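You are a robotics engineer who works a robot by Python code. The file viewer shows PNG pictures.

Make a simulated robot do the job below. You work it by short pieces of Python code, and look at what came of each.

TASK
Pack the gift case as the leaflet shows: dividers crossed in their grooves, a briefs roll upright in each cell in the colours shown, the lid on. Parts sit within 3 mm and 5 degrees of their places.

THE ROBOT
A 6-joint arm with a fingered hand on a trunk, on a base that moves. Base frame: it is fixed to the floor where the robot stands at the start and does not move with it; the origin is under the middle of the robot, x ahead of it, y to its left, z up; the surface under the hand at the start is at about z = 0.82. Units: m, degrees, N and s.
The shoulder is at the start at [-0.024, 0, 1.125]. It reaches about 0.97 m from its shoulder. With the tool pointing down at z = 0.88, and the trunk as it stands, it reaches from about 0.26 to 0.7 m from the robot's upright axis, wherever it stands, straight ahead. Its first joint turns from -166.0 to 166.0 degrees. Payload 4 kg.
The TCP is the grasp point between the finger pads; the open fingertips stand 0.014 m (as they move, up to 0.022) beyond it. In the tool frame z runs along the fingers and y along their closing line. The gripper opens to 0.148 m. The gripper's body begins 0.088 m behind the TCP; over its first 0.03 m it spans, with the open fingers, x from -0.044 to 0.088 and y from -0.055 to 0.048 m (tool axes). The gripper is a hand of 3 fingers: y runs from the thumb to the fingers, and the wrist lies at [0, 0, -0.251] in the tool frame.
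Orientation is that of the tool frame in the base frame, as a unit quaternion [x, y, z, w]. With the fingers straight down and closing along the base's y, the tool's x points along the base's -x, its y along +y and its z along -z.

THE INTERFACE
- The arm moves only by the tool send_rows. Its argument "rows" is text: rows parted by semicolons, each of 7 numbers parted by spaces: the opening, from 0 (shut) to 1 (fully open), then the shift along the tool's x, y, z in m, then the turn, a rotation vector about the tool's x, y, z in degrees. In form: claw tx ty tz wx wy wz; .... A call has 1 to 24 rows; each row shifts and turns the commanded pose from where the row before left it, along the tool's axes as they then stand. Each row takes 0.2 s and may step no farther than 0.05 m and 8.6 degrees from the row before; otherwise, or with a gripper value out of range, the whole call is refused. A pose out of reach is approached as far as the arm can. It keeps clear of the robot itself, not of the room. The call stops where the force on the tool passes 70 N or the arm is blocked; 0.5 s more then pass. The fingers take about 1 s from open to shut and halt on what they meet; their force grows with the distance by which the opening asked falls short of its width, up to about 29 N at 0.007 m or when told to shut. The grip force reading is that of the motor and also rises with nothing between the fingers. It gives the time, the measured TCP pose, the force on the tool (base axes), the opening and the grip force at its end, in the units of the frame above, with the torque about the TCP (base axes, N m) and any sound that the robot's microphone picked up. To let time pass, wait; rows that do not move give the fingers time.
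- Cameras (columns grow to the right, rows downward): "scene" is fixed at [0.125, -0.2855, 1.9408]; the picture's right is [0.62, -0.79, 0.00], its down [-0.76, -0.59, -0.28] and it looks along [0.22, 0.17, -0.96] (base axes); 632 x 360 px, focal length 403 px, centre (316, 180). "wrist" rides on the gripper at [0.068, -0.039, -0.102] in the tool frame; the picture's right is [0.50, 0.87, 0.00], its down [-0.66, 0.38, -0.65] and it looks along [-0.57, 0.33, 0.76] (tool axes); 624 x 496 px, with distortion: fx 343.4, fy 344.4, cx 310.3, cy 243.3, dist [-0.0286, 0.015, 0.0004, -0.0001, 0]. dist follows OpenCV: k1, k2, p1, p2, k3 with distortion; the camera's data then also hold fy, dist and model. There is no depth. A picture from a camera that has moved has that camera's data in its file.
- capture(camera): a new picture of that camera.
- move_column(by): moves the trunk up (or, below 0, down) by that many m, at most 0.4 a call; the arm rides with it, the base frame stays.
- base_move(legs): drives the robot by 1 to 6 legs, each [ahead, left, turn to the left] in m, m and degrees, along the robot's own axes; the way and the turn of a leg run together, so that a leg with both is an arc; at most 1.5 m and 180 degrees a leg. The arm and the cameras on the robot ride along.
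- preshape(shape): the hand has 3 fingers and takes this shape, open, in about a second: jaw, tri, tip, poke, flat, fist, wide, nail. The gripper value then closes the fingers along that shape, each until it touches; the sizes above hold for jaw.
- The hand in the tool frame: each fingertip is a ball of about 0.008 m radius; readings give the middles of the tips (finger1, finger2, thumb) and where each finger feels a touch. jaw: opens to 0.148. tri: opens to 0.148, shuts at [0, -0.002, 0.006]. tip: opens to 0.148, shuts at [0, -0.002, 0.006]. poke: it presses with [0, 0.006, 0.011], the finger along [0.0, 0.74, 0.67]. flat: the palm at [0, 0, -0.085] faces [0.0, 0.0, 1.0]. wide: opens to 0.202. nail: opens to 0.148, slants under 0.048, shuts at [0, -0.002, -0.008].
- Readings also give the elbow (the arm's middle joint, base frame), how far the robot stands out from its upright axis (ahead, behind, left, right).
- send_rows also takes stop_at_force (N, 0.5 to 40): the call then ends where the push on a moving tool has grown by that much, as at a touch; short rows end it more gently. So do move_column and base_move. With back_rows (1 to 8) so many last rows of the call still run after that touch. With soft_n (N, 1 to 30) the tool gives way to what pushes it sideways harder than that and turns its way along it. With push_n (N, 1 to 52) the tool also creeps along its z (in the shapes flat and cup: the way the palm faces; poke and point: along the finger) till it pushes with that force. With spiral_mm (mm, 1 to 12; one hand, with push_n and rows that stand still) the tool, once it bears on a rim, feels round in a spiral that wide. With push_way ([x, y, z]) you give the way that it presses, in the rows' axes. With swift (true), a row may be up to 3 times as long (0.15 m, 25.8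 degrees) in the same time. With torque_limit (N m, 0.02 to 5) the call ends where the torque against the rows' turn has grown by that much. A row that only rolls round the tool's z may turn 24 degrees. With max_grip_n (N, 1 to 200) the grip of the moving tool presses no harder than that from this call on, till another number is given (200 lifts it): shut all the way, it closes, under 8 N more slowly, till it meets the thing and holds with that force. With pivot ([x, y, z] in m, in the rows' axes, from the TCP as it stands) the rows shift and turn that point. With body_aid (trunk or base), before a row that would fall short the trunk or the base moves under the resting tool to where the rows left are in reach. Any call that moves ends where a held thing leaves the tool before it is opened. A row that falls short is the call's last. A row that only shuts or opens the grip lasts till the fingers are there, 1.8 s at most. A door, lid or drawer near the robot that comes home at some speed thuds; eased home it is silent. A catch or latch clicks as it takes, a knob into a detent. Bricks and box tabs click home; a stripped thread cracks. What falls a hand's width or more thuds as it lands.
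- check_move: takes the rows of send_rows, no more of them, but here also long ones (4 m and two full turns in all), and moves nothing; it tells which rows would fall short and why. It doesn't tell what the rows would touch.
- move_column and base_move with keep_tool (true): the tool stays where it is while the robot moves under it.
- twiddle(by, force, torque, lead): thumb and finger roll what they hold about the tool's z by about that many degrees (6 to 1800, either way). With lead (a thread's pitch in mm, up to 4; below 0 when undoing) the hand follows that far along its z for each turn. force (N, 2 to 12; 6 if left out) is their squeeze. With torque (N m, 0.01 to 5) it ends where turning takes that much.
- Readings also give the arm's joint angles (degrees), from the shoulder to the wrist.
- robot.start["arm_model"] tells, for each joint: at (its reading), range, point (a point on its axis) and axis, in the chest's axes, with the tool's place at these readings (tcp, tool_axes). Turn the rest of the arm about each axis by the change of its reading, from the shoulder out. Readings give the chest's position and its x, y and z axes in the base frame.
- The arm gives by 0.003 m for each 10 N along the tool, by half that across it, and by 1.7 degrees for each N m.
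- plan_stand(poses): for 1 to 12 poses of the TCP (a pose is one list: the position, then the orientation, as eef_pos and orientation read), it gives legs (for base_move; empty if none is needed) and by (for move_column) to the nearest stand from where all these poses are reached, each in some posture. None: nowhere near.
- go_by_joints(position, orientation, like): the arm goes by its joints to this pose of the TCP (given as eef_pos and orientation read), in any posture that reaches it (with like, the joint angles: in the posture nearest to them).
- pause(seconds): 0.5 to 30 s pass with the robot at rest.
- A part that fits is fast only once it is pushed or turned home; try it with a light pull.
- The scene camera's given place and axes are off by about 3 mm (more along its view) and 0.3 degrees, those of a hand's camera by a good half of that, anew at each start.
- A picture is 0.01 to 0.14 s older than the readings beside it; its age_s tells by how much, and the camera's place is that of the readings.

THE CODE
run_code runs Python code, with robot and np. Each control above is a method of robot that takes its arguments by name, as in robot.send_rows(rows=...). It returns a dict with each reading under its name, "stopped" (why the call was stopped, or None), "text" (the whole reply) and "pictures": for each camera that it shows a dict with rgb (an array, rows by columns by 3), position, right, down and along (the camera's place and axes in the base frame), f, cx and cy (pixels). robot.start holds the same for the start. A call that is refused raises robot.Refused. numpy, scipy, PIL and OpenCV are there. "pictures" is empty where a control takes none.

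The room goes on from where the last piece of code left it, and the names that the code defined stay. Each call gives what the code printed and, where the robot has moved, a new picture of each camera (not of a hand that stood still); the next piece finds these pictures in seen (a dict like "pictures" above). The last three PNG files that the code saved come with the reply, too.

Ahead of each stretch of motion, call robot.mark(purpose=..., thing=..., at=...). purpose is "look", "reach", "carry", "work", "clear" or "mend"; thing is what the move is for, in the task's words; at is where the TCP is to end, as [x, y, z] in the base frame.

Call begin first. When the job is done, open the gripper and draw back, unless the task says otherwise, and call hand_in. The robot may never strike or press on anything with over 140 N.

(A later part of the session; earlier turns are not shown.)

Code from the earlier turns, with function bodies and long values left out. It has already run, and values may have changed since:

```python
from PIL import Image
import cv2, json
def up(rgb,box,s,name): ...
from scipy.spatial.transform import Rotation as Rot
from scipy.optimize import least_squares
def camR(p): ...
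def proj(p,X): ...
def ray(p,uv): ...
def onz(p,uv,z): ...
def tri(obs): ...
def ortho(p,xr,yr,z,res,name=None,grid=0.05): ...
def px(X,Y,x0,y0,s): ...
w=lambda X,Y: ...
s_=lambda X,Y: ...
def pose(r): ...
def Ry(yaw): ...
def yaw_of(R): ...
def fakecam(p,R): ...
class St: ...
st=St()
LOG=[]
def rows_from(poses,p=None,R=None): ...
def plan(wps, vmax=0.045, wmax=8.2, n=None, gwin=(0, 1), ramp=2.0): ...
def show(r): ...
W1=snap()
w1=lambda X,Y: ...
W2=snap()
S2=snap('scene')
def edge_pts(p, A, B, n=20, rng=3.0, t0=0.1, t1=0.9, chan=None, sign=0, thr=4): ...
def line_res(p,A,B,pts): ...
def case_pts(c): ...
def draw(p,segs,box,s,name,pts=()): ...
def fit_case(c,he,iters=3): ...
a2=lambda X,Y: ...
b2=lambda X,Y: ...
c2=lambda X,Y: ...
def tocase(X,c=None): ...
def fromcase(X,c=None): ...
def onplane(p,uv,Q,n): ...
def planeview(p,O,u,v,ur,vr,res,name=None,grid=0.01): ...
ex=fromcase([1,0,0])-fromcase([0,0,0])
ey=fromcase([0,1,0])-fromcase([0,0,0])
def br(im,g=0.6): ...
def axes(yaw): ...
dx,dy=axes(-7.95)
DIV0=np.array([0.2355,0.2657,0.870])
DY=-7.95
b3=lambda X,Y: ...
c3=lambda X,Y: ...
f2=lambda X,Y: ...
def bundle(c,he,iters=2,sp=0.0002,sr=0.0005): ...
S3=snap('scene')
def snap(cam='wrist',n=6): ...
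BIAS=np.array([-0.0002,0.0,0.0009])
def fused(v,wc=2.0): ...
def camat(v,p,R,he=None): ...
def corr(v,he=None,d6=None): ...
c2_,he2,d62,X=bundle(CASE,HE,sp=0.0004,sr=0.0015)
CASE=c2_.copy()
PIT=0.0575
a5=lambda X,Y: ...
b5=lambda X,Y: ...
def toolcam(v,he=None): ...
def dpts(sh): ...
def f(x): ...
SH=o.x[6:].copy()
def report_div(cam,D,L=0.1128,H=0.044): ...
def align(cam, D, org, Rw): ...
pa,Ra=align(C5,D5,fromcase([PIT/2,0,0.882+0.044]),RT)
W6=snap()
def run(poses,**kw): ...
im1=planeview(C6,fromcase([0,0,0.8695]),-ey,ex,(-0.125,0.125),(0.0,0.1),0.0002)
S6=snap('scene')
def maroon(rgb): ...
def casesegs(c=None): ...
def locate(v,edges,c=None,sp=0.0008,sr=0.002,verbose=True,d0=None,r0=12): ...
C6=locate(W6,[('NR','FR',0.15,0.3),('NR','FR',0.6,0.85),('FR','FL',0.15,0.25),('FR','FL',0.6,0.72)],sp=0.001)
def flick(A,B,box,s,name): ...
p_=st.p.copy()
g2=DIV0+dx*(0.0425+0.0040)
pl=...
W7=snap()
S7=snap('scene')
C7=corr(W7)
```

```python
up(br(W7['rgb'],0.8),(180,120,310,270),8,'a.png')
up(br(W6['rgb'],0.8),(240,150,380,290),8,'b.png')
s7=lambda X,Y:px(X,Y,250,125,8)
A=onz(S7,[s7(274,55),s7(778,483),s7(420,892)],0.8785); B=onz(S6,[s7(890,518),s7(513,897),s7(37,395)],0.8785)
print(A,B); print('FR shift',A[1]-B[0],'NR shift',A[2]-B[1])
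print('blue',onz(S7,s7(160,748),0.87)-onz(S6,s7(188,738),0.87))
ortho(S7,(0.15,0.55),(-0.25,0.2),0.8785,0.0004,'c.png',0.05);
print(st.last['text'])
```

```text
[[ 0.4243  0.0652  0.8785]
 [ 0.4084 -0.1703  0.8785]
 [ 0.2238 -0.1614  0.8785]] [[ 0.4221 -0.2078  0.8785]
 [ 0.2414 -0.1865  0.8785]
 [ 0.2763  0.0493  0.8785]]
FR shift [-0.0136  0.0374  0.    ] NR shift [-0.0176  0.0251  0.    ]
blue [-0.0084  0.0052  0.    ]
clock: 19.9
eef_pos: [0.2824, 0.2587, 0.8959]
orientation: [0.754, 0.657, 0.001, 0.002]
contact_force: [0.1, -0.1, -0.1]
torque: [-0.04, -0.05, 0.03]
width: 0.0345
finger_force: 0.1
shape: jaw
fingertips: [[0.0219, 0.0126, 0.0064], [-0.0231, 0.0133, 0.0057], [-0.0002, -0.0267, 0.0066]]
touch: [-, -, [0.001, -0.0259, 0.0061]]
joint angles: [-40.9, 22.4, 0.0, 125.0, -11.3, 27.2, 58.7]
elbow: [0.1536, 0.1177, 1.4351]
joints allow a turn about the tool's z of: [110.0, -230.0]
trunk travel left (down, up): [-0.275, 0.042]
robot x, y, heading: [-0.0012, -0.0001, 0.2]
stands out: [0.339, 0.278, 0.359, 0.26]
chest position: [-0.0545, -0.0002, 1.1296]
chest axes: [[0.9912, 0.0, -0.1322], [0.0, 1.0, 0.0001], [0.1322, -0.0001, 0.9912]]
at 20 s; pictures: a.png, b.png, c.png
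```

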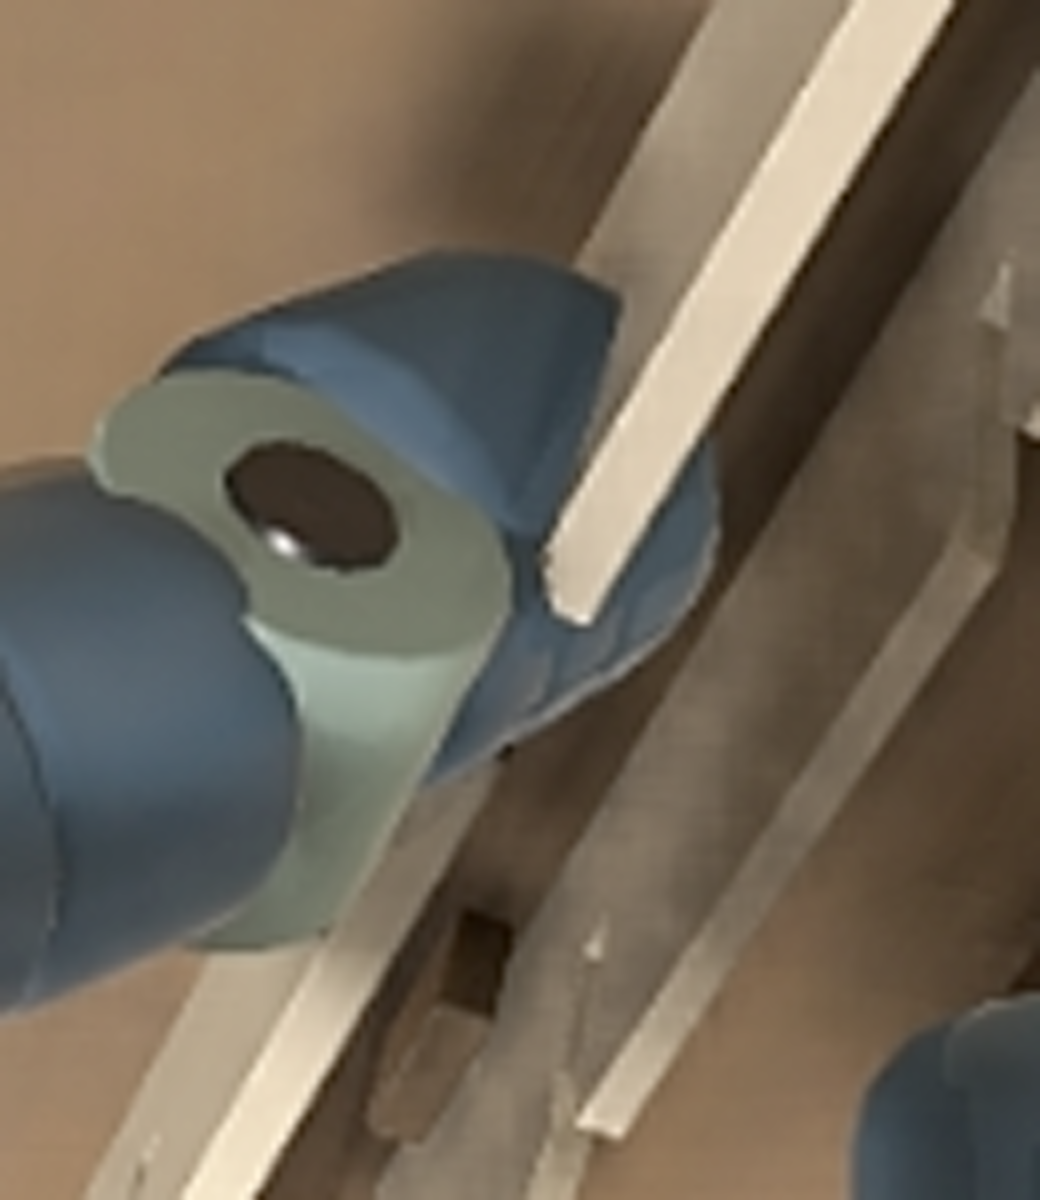

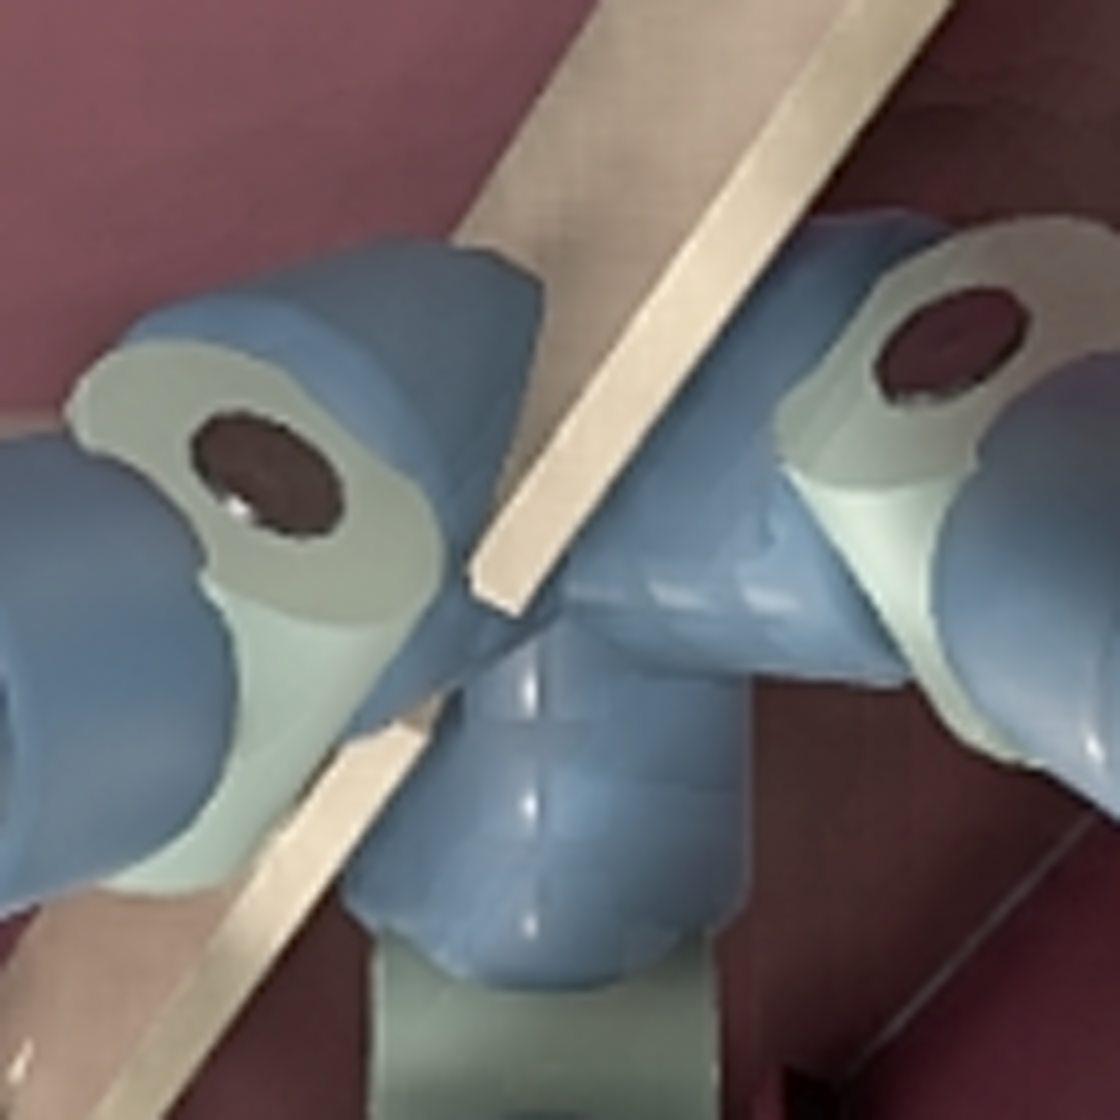

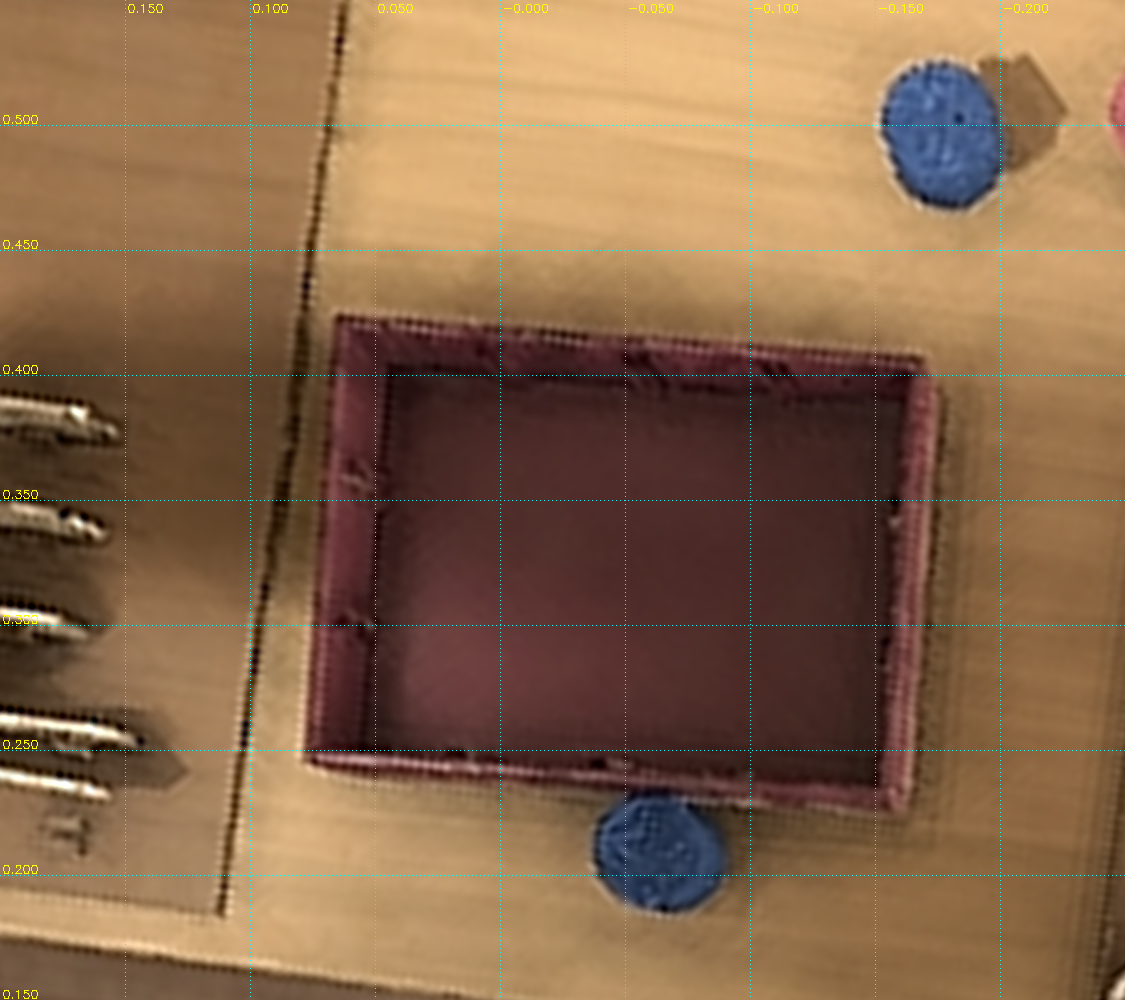

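```python
X_,Y_,Z_=np.eye(3)
f1=np.array([np.cos(np.radians(30)),np.sin(np.radians(30)),0]); n1=np.array([0.5,-0.866,0])
ims=[planeview(toolcam(v),n1*0.004,f1,-Z_,(-0.01,0.10),(-0.025,0.07),0.0002) for v in (W7,W2)]
ims2=[planeview(toolcam(v),X_*0.004,-Y_,-Z_,(-0.01,0.10),(-0.025,0.07),0.0002) for v in (W7,W6)]
Image.fromarray(br(np.vstack([np.hstack(ims),np.hstack(ims2)]),0.8)).save('a.png')
up(br(W7['rgb'],0.8),(290,0,390,110),9,'b.png'); up(br(W7['rgb'],0.8),(145,230,255,370),7,'c.png')
```

```text
at 20 s; pictures: a.png, b.png, c.png
```

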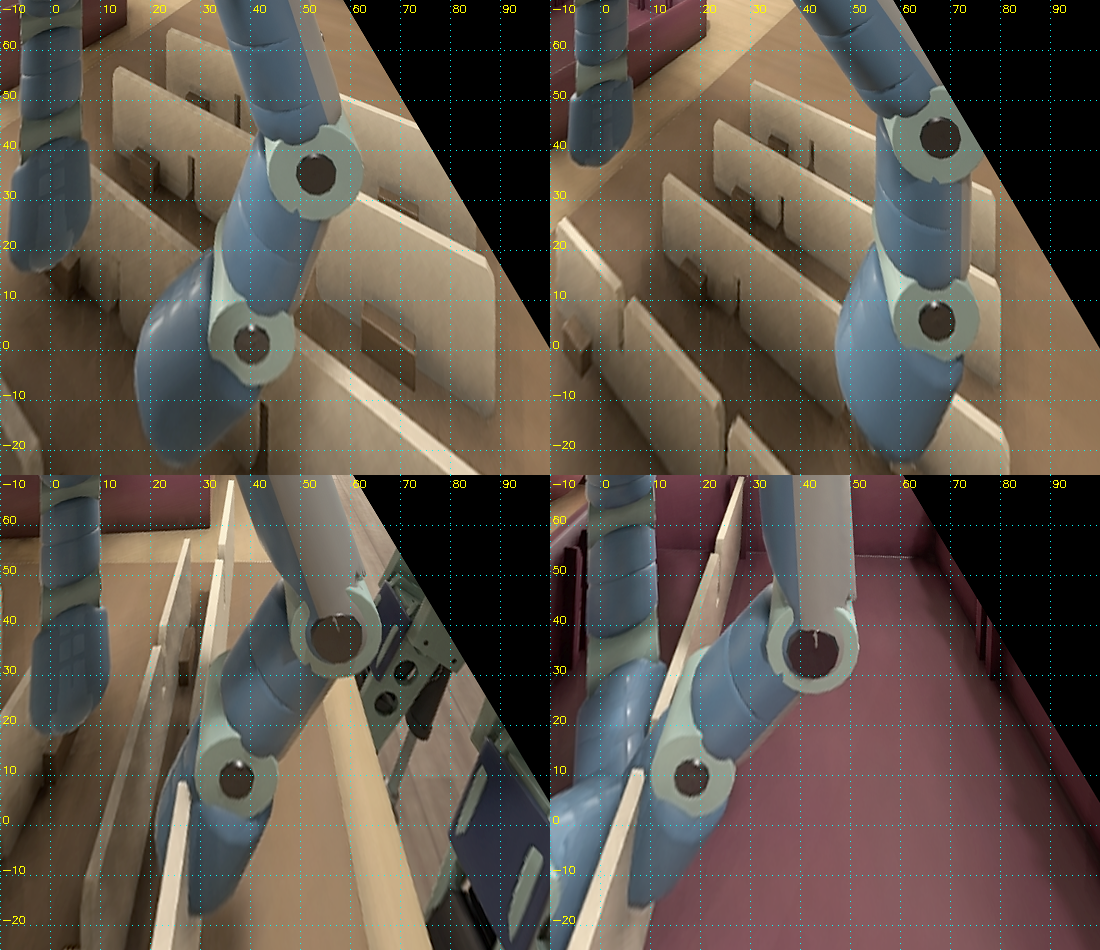

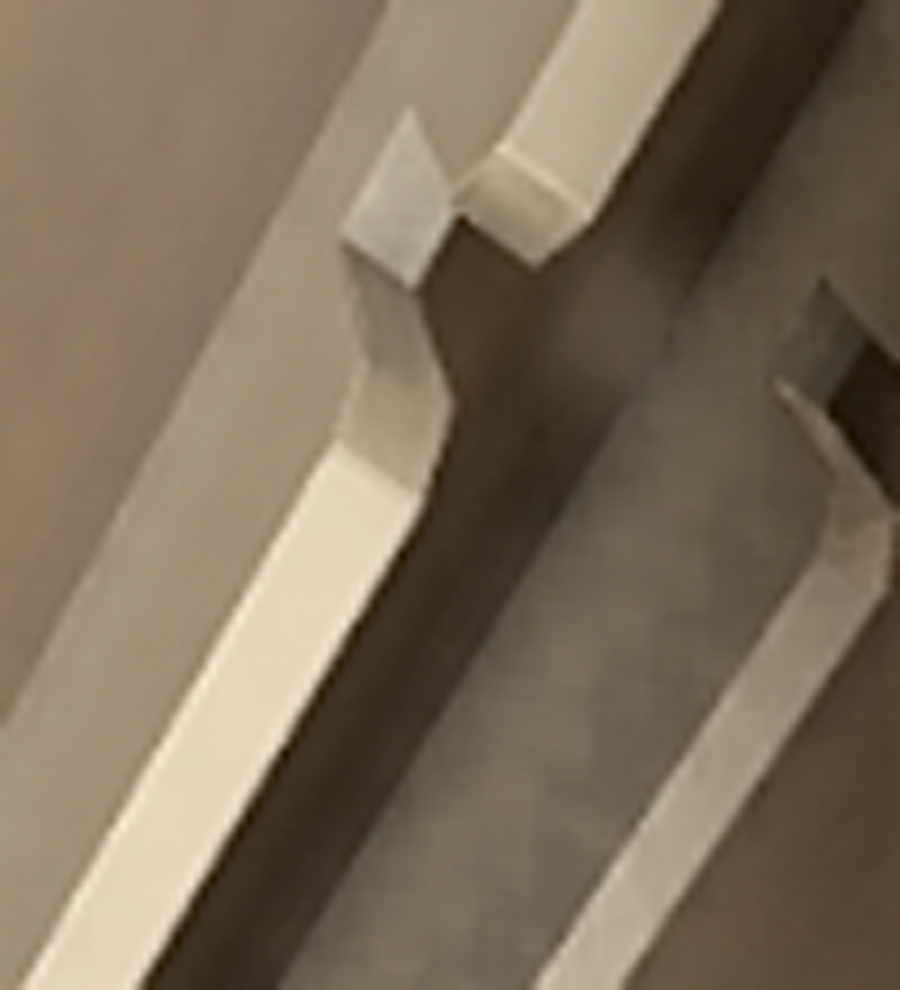

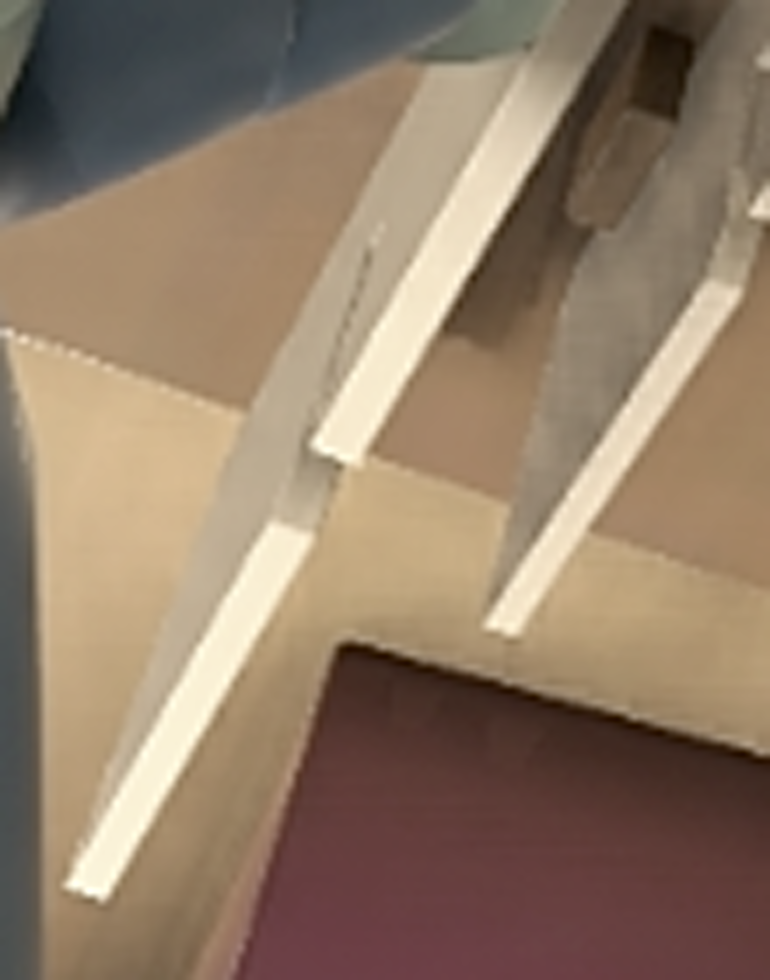

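```python
b7=lambda X,Y:px(X,Y,290,0,9); c7=lambda X,Y:px(X,Y,145,230,7)
P_,t_,m_,s_w,cd_,sd_,Lt_,L_,H_=SH; h_=t_/2
def fitdiv_pts(v,pts,lines,x0):
    TC=toolcam(v)
    def f(x):
        Rd=Rot.from_rotvec(x[3:6]); T=lambda a:Rd.apply(np.array(a,float))+x[:3]
        r=[proj(TC,T(a))-uv for a,uv in pts]
        for A,B,q in lines: r.append(line_res(TC,T(A),T(B),q))
        return np.concatenate(r)/0.3
    o=least_squares(f,x0,x_scale='jac',loss='soft_l1'); print((o.x[:3]*1000).round(2),np.degrees(o.x[3:6]).round(2),'rms px',(0.3*o.fun.std()).round(2)); return o.x
pts=[((P_+m_,-h_,0),b7(498,148)),((P_+m_,h_,0),b7(597,217)),((P_+s_w,h_,cd_),b7(535,268)),((P_+s_w,-h_,sd_),b7(411,102)),((P_-s_w,-h_,sd_),b7(339,238)),((P_-s_w,h_,sd_),b7(415,291)),
 ((P_-m_,-h_,0),b7(331,440)),((P_-m_,h_,0),b7(425,500)),((P_-s_w,h_,cd_),b7(456,405)),
 ((-P_+m_,-h_,0),c7(310,446)),((-P_+m_,h_,0),c7(360,466)),((-P_-m_,-h_,0),c7(271,521)),((-P_-m_,h_,0),c7(317,535)),((-Lt_,-h_,0),c7(64,886)),((-Lt_,h_,0),c7(108,901))]
lines=[((-0.11,-h_,H_),(0.11,-h_,H_),[(0.85,b7(392,0)),(0.75,b7(0,722)),(0.2,c7(421,65)),(0.02,c7(243,415))])]
D7=fitdiv_pts(W7,pts,lines,np.array([0,-0.026,-0.009,0,0,0]))
# scene camera offset from the known first case pose, then the new case pose
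def scene_case(Sx,c,off=None,edges=(('NR','FR'),('FR','FL'),('FL','NL'),('NL','NR'))):
    x=np.array(c[:3],float)
    for it in range(4):
        P=case_pts(np.r_[x,c[3:]]); segs=[('FR','FL'),('FL','NL'),('NLb','NRb'),('NRb','FRb')]
        E=[edge_pts(Sx,P[a],P[b],24,[4,2,1.5,1.5][it],0.08,0.92,chan=np.array([0,1,0.]),thr=6) for a,b in segs]
        def f(x):
            P=case_pts(np.r_[x,c[3:]]); return np.concatenate([line_res(Sx,P[a],P[b],e)/0.3 for (a,b),e in zip(segs,E)])
        o=least_squares(f,x,loss='soft_l1',x_scale='jac'); x=o.x
    return x,[len(e) for e in E],0.3*o.fun.std()
xs2,_,_=out=scene_case(S2,CASE); print(out); print(scene_case(S3,CASE))
SOFF=CASE[:3]-xs2; print(SOFF)
out=scene_case(S7,np.r_[0.326,-0.05,-3.8,CASE[3:]]); print(out, out[0]+SOFF)
CASE0=CASE.copy(); CASE=np.r_[out[0]+SOFF,CASE[3:]]
C7l=locate(W7,[('FLb','NLb',.05,.3),('FLb','NLb',.55,.95),('FL','FLb',.15,.85),('NL','NLb',.15,.85)])
draw(C7,[(case_pts(CASE)[a],case_pts(CASE)[b]) for a,b in (('NLb','FLb'),('FL','FLb'),('NL','NLb'),('NL','FL'),('NL','NR'),('FL','FR'))],(130,300,400,496),4,'a.png');
```

```text
[ -1.09 -26.89  -6.9 ] [ 0.5  -0.34  0.84] rms px 0.29
(array([ 0.3599, -0.0795, -7.6351]), [24, 22, 22, 23], np.float64(0.36772472100554254))
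(array([ 0.36  , -0.0797, -7.5439]), [24, 23, 22, 22], np.float64(0.3898592301675251))
[-0.0058 -0.0093 -0.1432]
(array([ 0.3273, -0.0456, -4.172 ]), [23, 24, 20, 22], np.float64(0.3818263973076287)) [ 0.3214 -0.0549 -4.3152]
d [  2.19 -16.96 -11.21] [ 0.04 -0.16 -0.1 ] [('FLb', 'NLb', 7, 0.11), ('FLb', 'NLb', 15, -0.08), ('FL', 'FLb', 16, 0.06), ('NL', 'NLb', 6, -0.44)]
at 20 s; pictures: a.png
```

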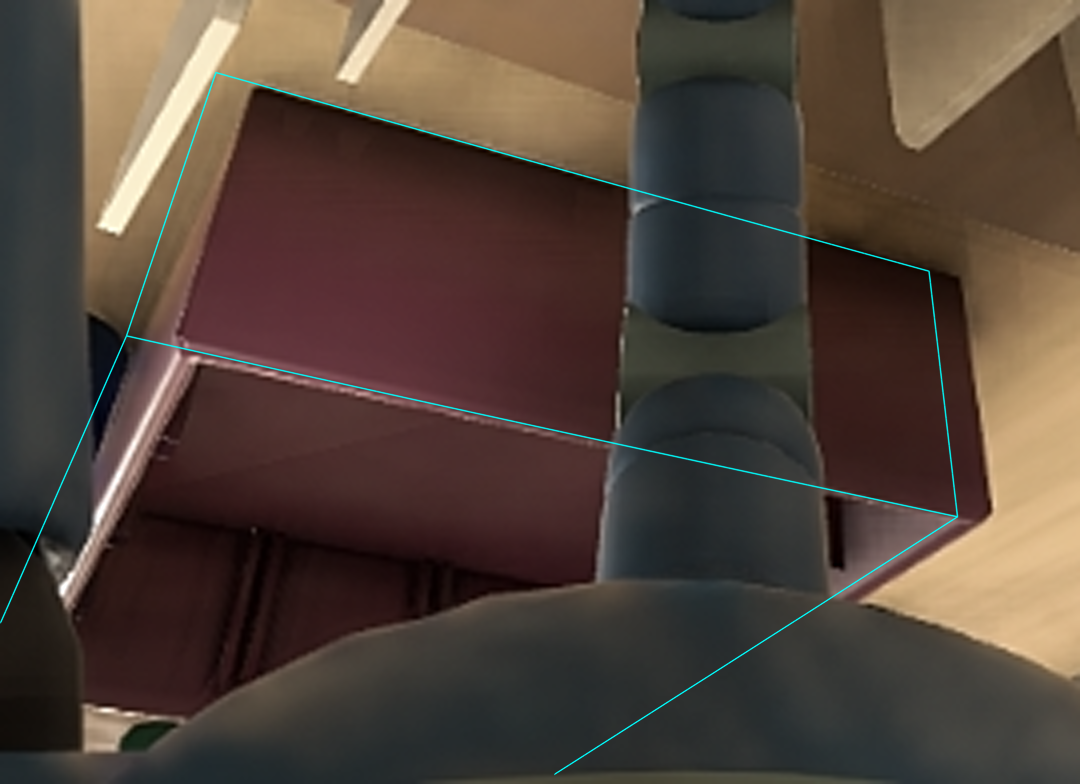

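```python
def wrist_case(v,edges,x0,r0=12,cam=None):
    cam=corr(v) if cam is None else cam; x=np.array(x0,float)
    for it in range(4):
        P=case_pts(np.r_[x,CASE[3:]]); E=[edge_pts(cam,P[a],P[b],16,[r0,4,2,2][it],t0,t1,chan=np.array([-0.3,1,-0.3]),thr=4) for a,b,t0,t1 in edges]
        def f(x):
            P=case_pts(np.r_[x,CASE[3:]]); return np.concatenate([line_res(cam,P[a],P[b],e)/0.5 for (a,b,_,_),e in zip(edges,E)])
        o=least_squares(f,x,loss='soft_l1',x_scale='jac'); x=o.x
    P=case_pts(np.r_[x,CASE[3:]])
    print(x,[(a,b,len(e),float(np.median(line_res(cam,P[a],P[b],e)).round(2)) if e else None) for (a,b,_,_),e in zip(edges,E)])
    return x
x=wrist_case(W7,[('FLb','NLb',.03,.15),('FLb','NLb',.55,.95),('FL','FLb',.15,.85),('FL','FR',.03,.3),('NR','FR',.02,.2)],[0.331,-0.054,-4.3],r0=4)
CASE=np.r_[x,CASE[3:]]; print('shift',CASE[:3]-CASE0[:3])
draw(C7,[(case_pts(CASE)[a],case_pts(CASE)[b]) for a,b in (('NLb','FLb'),('FL','FLb'),('NL','NLb'),('NL','FL'),('NL','NR'),('FL','FR'),('NR','FR'))],(130,300,400,496),4,'a.png');
print(tocase(A),tocase(B,CASE0))
```

```text
[ 0.3307 -0.0549 -3.7274] [('FLb', 'NLb', 16, -0.22), ('FLb', 'NLb', 16, -0.19), ('FL', 'FLb', 16, 0.33), ('FL', 'FR', 13, 0.93), ('NR', 'FR', 8, -1.03)]
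shift [-0.0233  0.0339  4.0509]
[[ 0.0855  0.126   0.8785]
 [ 0.085  -0.1101  0.8785]
 [-0.0998 -0.1132  0.8785]] [[ 0.0835 -0.1086  0.8785]
 [-0.0984 -0.112   0.8785]
 [-0.0958  0.1264  0.8785]]
at 20 s; pictures: a.png
```

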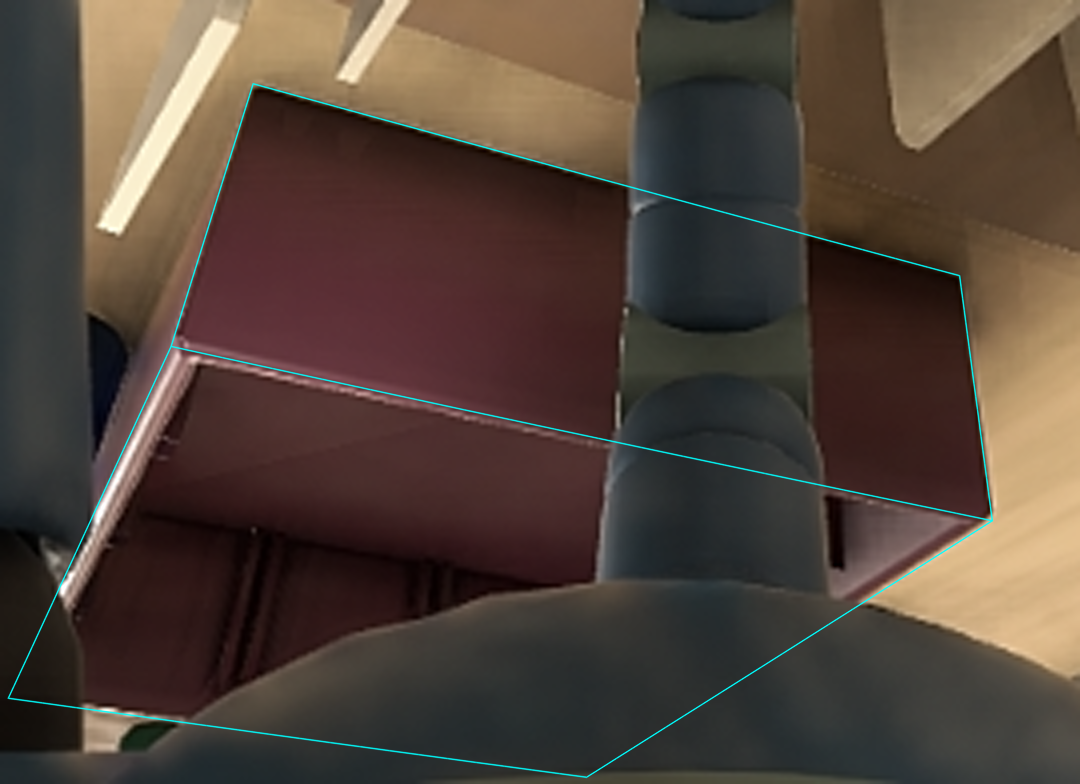

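```python
RT=Ry(-90+CASE[2]-0.0)
tg=fromcase([PIT/2+0.0165-0.0015,0.001,0.928])
robot.mark(purpose='mend',thing='first long divider',at=[tg[0],tg[1],0.862])
p_=st.p.copy()
pl=plan([(p_+[0,0,0.025],st.R,0.22),(p_+[0.01,-0.05,0.045],st.R,0.18),(tg+[-0.015,0.05,0.012],RT,0.11),(tg,RT,0.11)],vmax=0.04,ramp=3)
r=run(pl)
W8=snap(); up(W8['rgb'],(100,0,550,450),2.6,'a.png')
```

```text
t=23.0 p=[ 0.376  -0.0563  0.9278] yaw=-93.65 tilt=(-0.15,0.33) F=[-0.2, 0.7, -0.8] T=[-0.02, -0.03, 0.01] w=0.0169 gf=0.0 stop=None
   err mm [ 1.5  0.5 -0.2] rot [0.33 0.15 0.08] q [8.5, 16.7, 0.0, 123.7, 2.9, 32.2, -7.2] tips [[0.0133, 0.0084, 0.0061], [-0.0142, 0.0082, 0.0056], [0.0004, -0.0157, 0.0068]]
    touch: [-, -, [0.0022, -0.0153, 0.0053]]
at 23 s; pictures: scene, wrist, a.png
```

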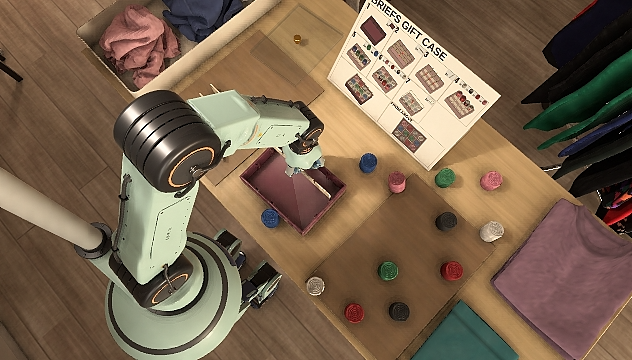

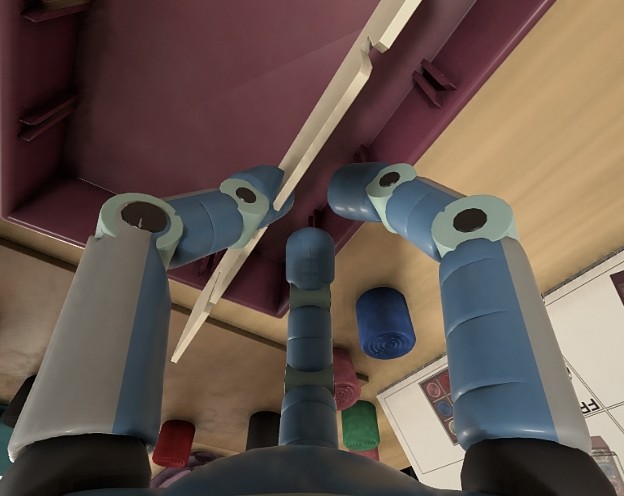

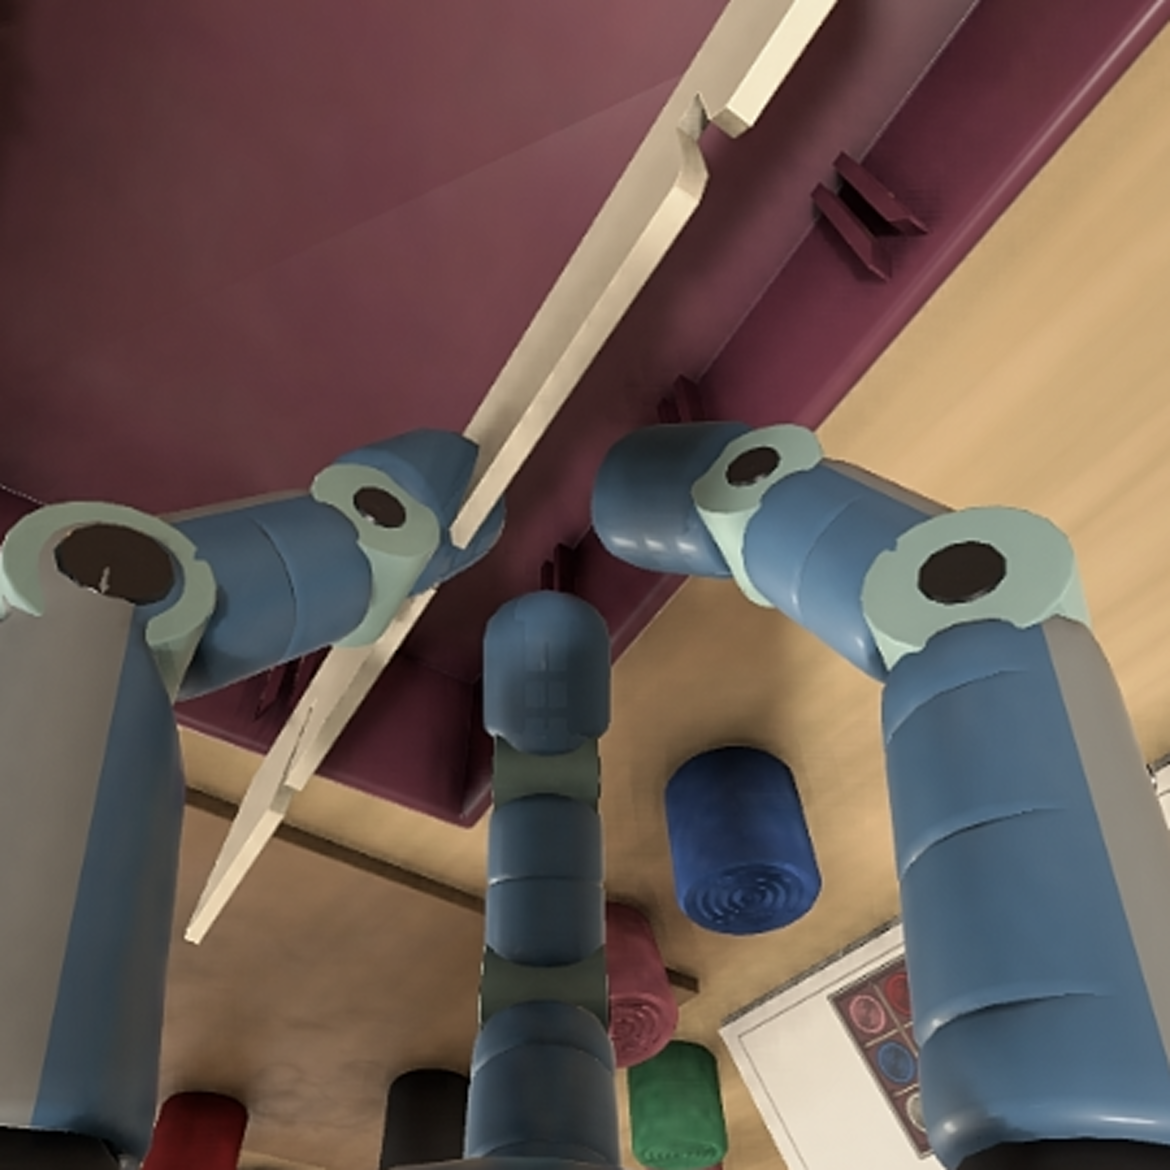

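```python
def div_edges(kind):
    h=h_; E=[]
    if kind=='long':
        segs=[(P_+m_,0.078),(0.018,P_-m_),(-P_+m_,-0.028),(-Lt_,-P_-m_)]
        for a,b in segs:
            E.append(((a,h,0),(b,h,0),8)); E.append(((a,-h,0),(b,-h,0),8))
        E+=[((0.012,-h,H_),(0.085,-h,H_),14),((-0.108,-h,H_),(-0.075,-h,H_),8),((-L_,-h,0.004),(-L_,-h,H_-0.004),8)]
        for x in (P_+m_,P_-m_,-P_+m_,-P_-m_,-Lt_): E.append(((x,-h*0.6,0),(x,h*0.6,0),2))
        E.append(((P_+s_w,h,cd_),(P_+m_,h,0),2)); E.append(((P_-s_w,h,cd_),(P_-s_w,h,sd_),4))
    else:
        for a,b in [(0.018,0.075),(-LtS,-0.028)]:
            E.append(((a,h,0),(b,h,0),14)); E.append(((a,-h,0),(b,-h,0),14))
        E+=[((0.036,-h,H_),(0.078,-h,H_),12),((-0.080,-h,H_),(-0.070,-h,H_),4),((-LS,-h,0.004),(-LS,-h,H_-0.004),8)]
        E.append(((-LtS,-h*0.6,0),(-LtS,h*0.6,0),3))
    return [(np.array(a,float),np.array(b,float),n) for a,b,n in E]
LS=L_-P_/2; LtS=Lt_-P_/2
def fitdiv(v,x0,kind='long',rs=(3,2,1.5),name=None,pts=(),E=None,box=(140,0,500,400)):
    TC=toolcam(v); x=np.array(x0,float); E=div_edges(kind) if E is None else E
    for rg in rs:
        Rd=Rot.from_rotvec(x[3:]); ED=[edge_pts(TC,Rd.apply(a)+x[:3],Rd.apply(b)+x[:3],n,rg,0.1,0.9,thr=8) for a,b,n in E]
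        def f(x):
            Rd=Rot.from_rotvec(x[3:]); r=[line_res(TC,Rd.apply(a)+x[:3],Rd.apply(b)+x[:3],e)/0.3 for (a,b,n),e in zip(E,ED)]
            r+=[(proj(TC,Rd.apply(np.array(a,float))+x[:3])-uv)/0.3 for a,uv in pts]
            return np.concatenate(r+[(x-x0)/np.r_[0.003,0.003,0.003,0.05,0.05,0.05]])
        o=least_squares(f,x,loss='cauchy',x_scale='jac'); x=o.x
    sd=np.sqrt(np.diag(np.linalg.inv(o.jac.T@o.jac)))
    print('div',(x[:3]*1000).round(2),np.degrees(x[3:]).round(2),'med px',np.median(np.abs(o.fun)*0.3).round(2),'n',len(o.fun),'sd',(sd[:3]*1000).round(2),np.degrees(sd[3:]).round(2))
    if name:
        Rd=Rot.from_rotvec(x[3:]); draw(TC,[(Rd.apply(a)+x[:3],Rd.apply(b)+x[:3]) for a,b,n in E],box,3,name)
    return x
a8=lambda X,Y:px(X,Y,100,0,2.6)
pts=[((P_+m_,-h_,0),a8(728,107)),((P_+m_,h_,0),a8(753,125)),((P_+s_w,-h_,sd_),a8(699,93)),((P_-s_w,-h_,sd_),a8(679,128)),((P_-m_,h_,0),a8(699,203)),((-P_+m_,h_,0),a8(302,792)),((-P_-m_,h_,0),a8(284,815)),((-Lt_,h_,0),a8(198,943)),((-Lt_,-h_,0),a8(185,937))]
D8=fitdiv_pts(W8,pts,[((-0.11,-h_,H_),(0.11,-h_,H_),[(0.85,a8(727,0)),(0.55,a8(464,434))])],np.array([0,-0.016,-0.007,0,0,0]))
D8=fitdiv(W8,D8,name='a.png')
EDG_L=[('NR','NL',0.02,0.6),('NR','FR',0.02,0.2),('NR','FR',0.55,0.62),('NR','FR',0.78,0.97),('FR','FL',0.5,0.72)]
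C8=locate(W8,EDG_L); report_div(C8,D8,L_,H_)
draw(C8,casesegs(),(0,0,624,496),2,'b.png');
```

```text
[ -1.04 -17.47  -7.65] [-4.4   0.1   1.28] rms px 0.48
div [ -1.06 -17.68  -7.78] [-4.37  0.09  1.26] med px 0.08 n 104 sd [0.05 0.07 0.24] [0.05 0.15 0.03]
d [ 2.    0.41 -0.11] [0.07 0.28 0.08] [('NR', 'NL', 0, None), ('NR', 'FR', 16, 0.01), ('NR', 'FR', 16, -0.13), ('NR', 'FR', 16, 0.14), ('FR', 'FL', 11, -0.05)]
tcp vs cmd mm [2.5 0.5 0.3] [0.26 0.34 0.07]
far bot [  29.3 -111.3  891.8]
near bot [ 33.9 112.8 893.2]
far top [  26.2 -111.5  935.4]
near top [ 30.9 112.6 936.9]
mid bot [ 31.6   0.7 892.5]
at 23 s; pictures: a.png, b.png
```

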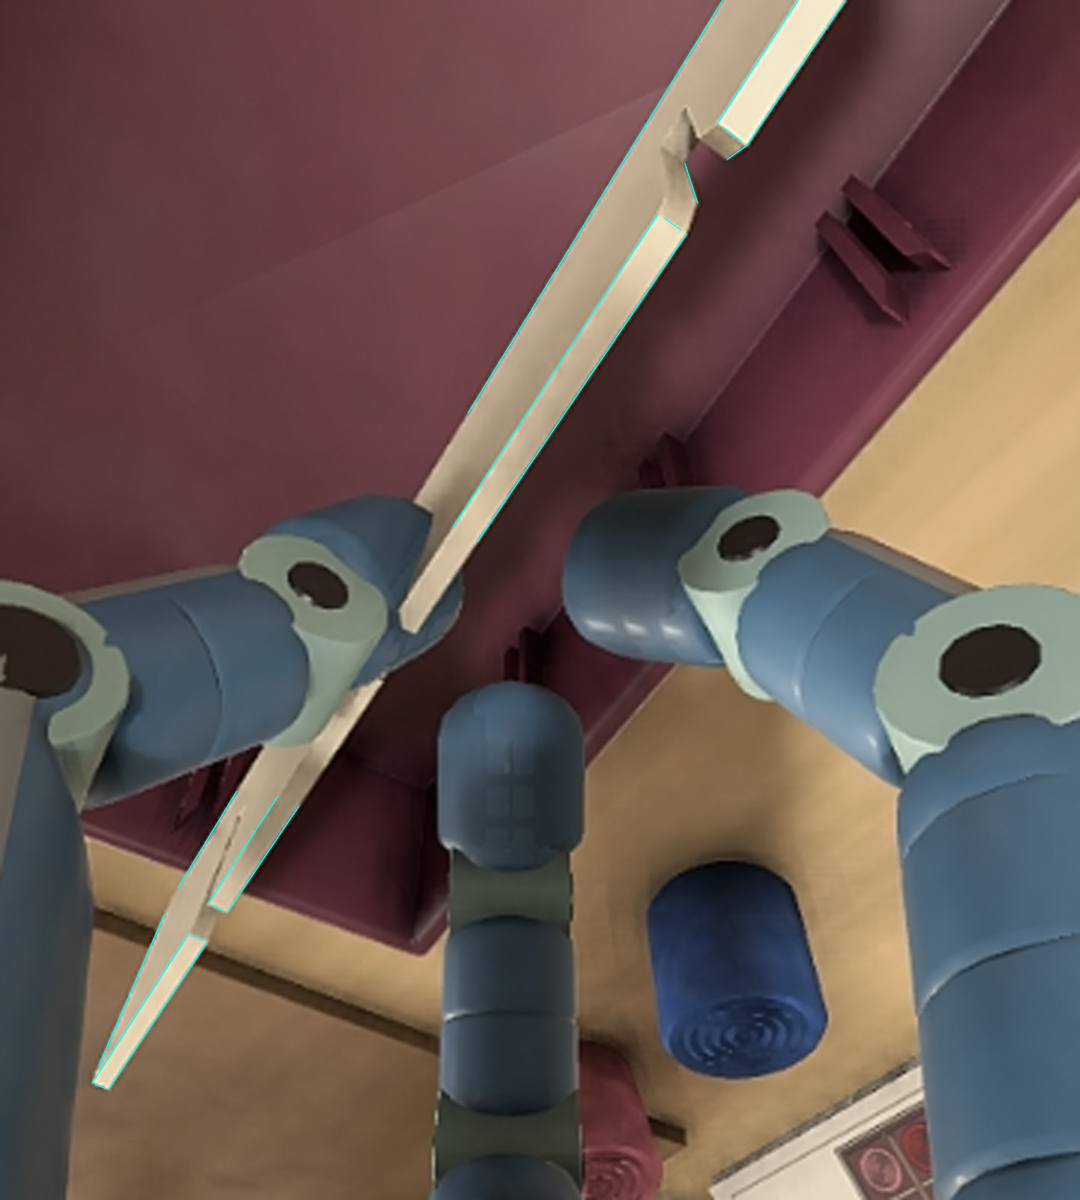

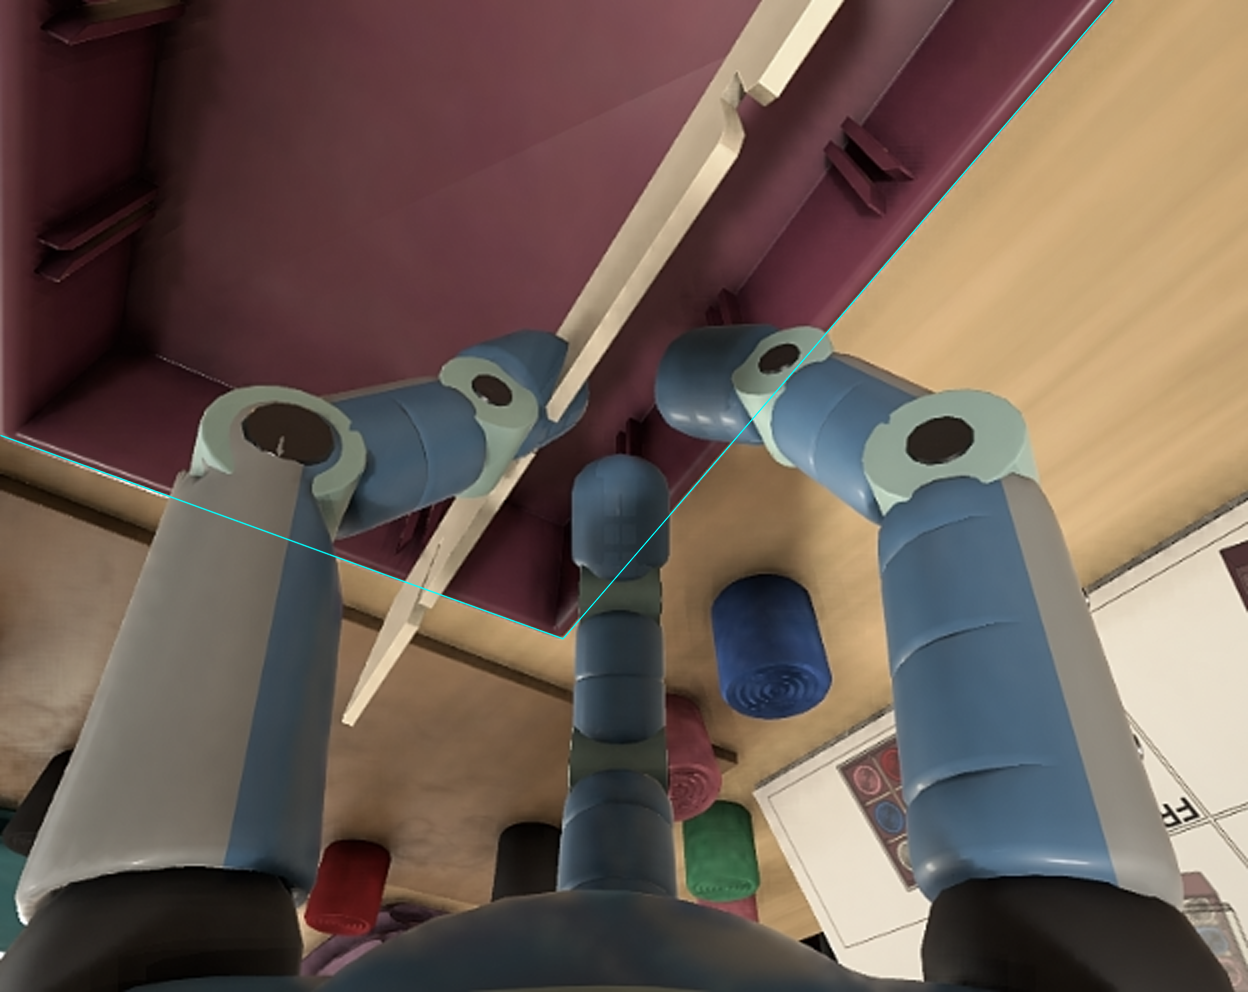

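```python
ex,ey=axes(CASE[2])
Image.fromarray(br(planeview(C8,fromcase([0,0,0.873]),-ey,ex,(-0.125,0.125),(-0.1,0.1),0.0002),0.6)).save('a.png')
C1=corr(W1,None,d62[1]); e0x,e0y=axes(CASE0[2])
Image.fromarray(br(planeview(C1,fromcase([0,0,0.873],CASE0),-e0y,e0x,(-0.125,0.125),(-0.1,0.1),0.0002),0.6)).save('b.png')
```

```text
at 23 s; pictures: a.png, b.png
```

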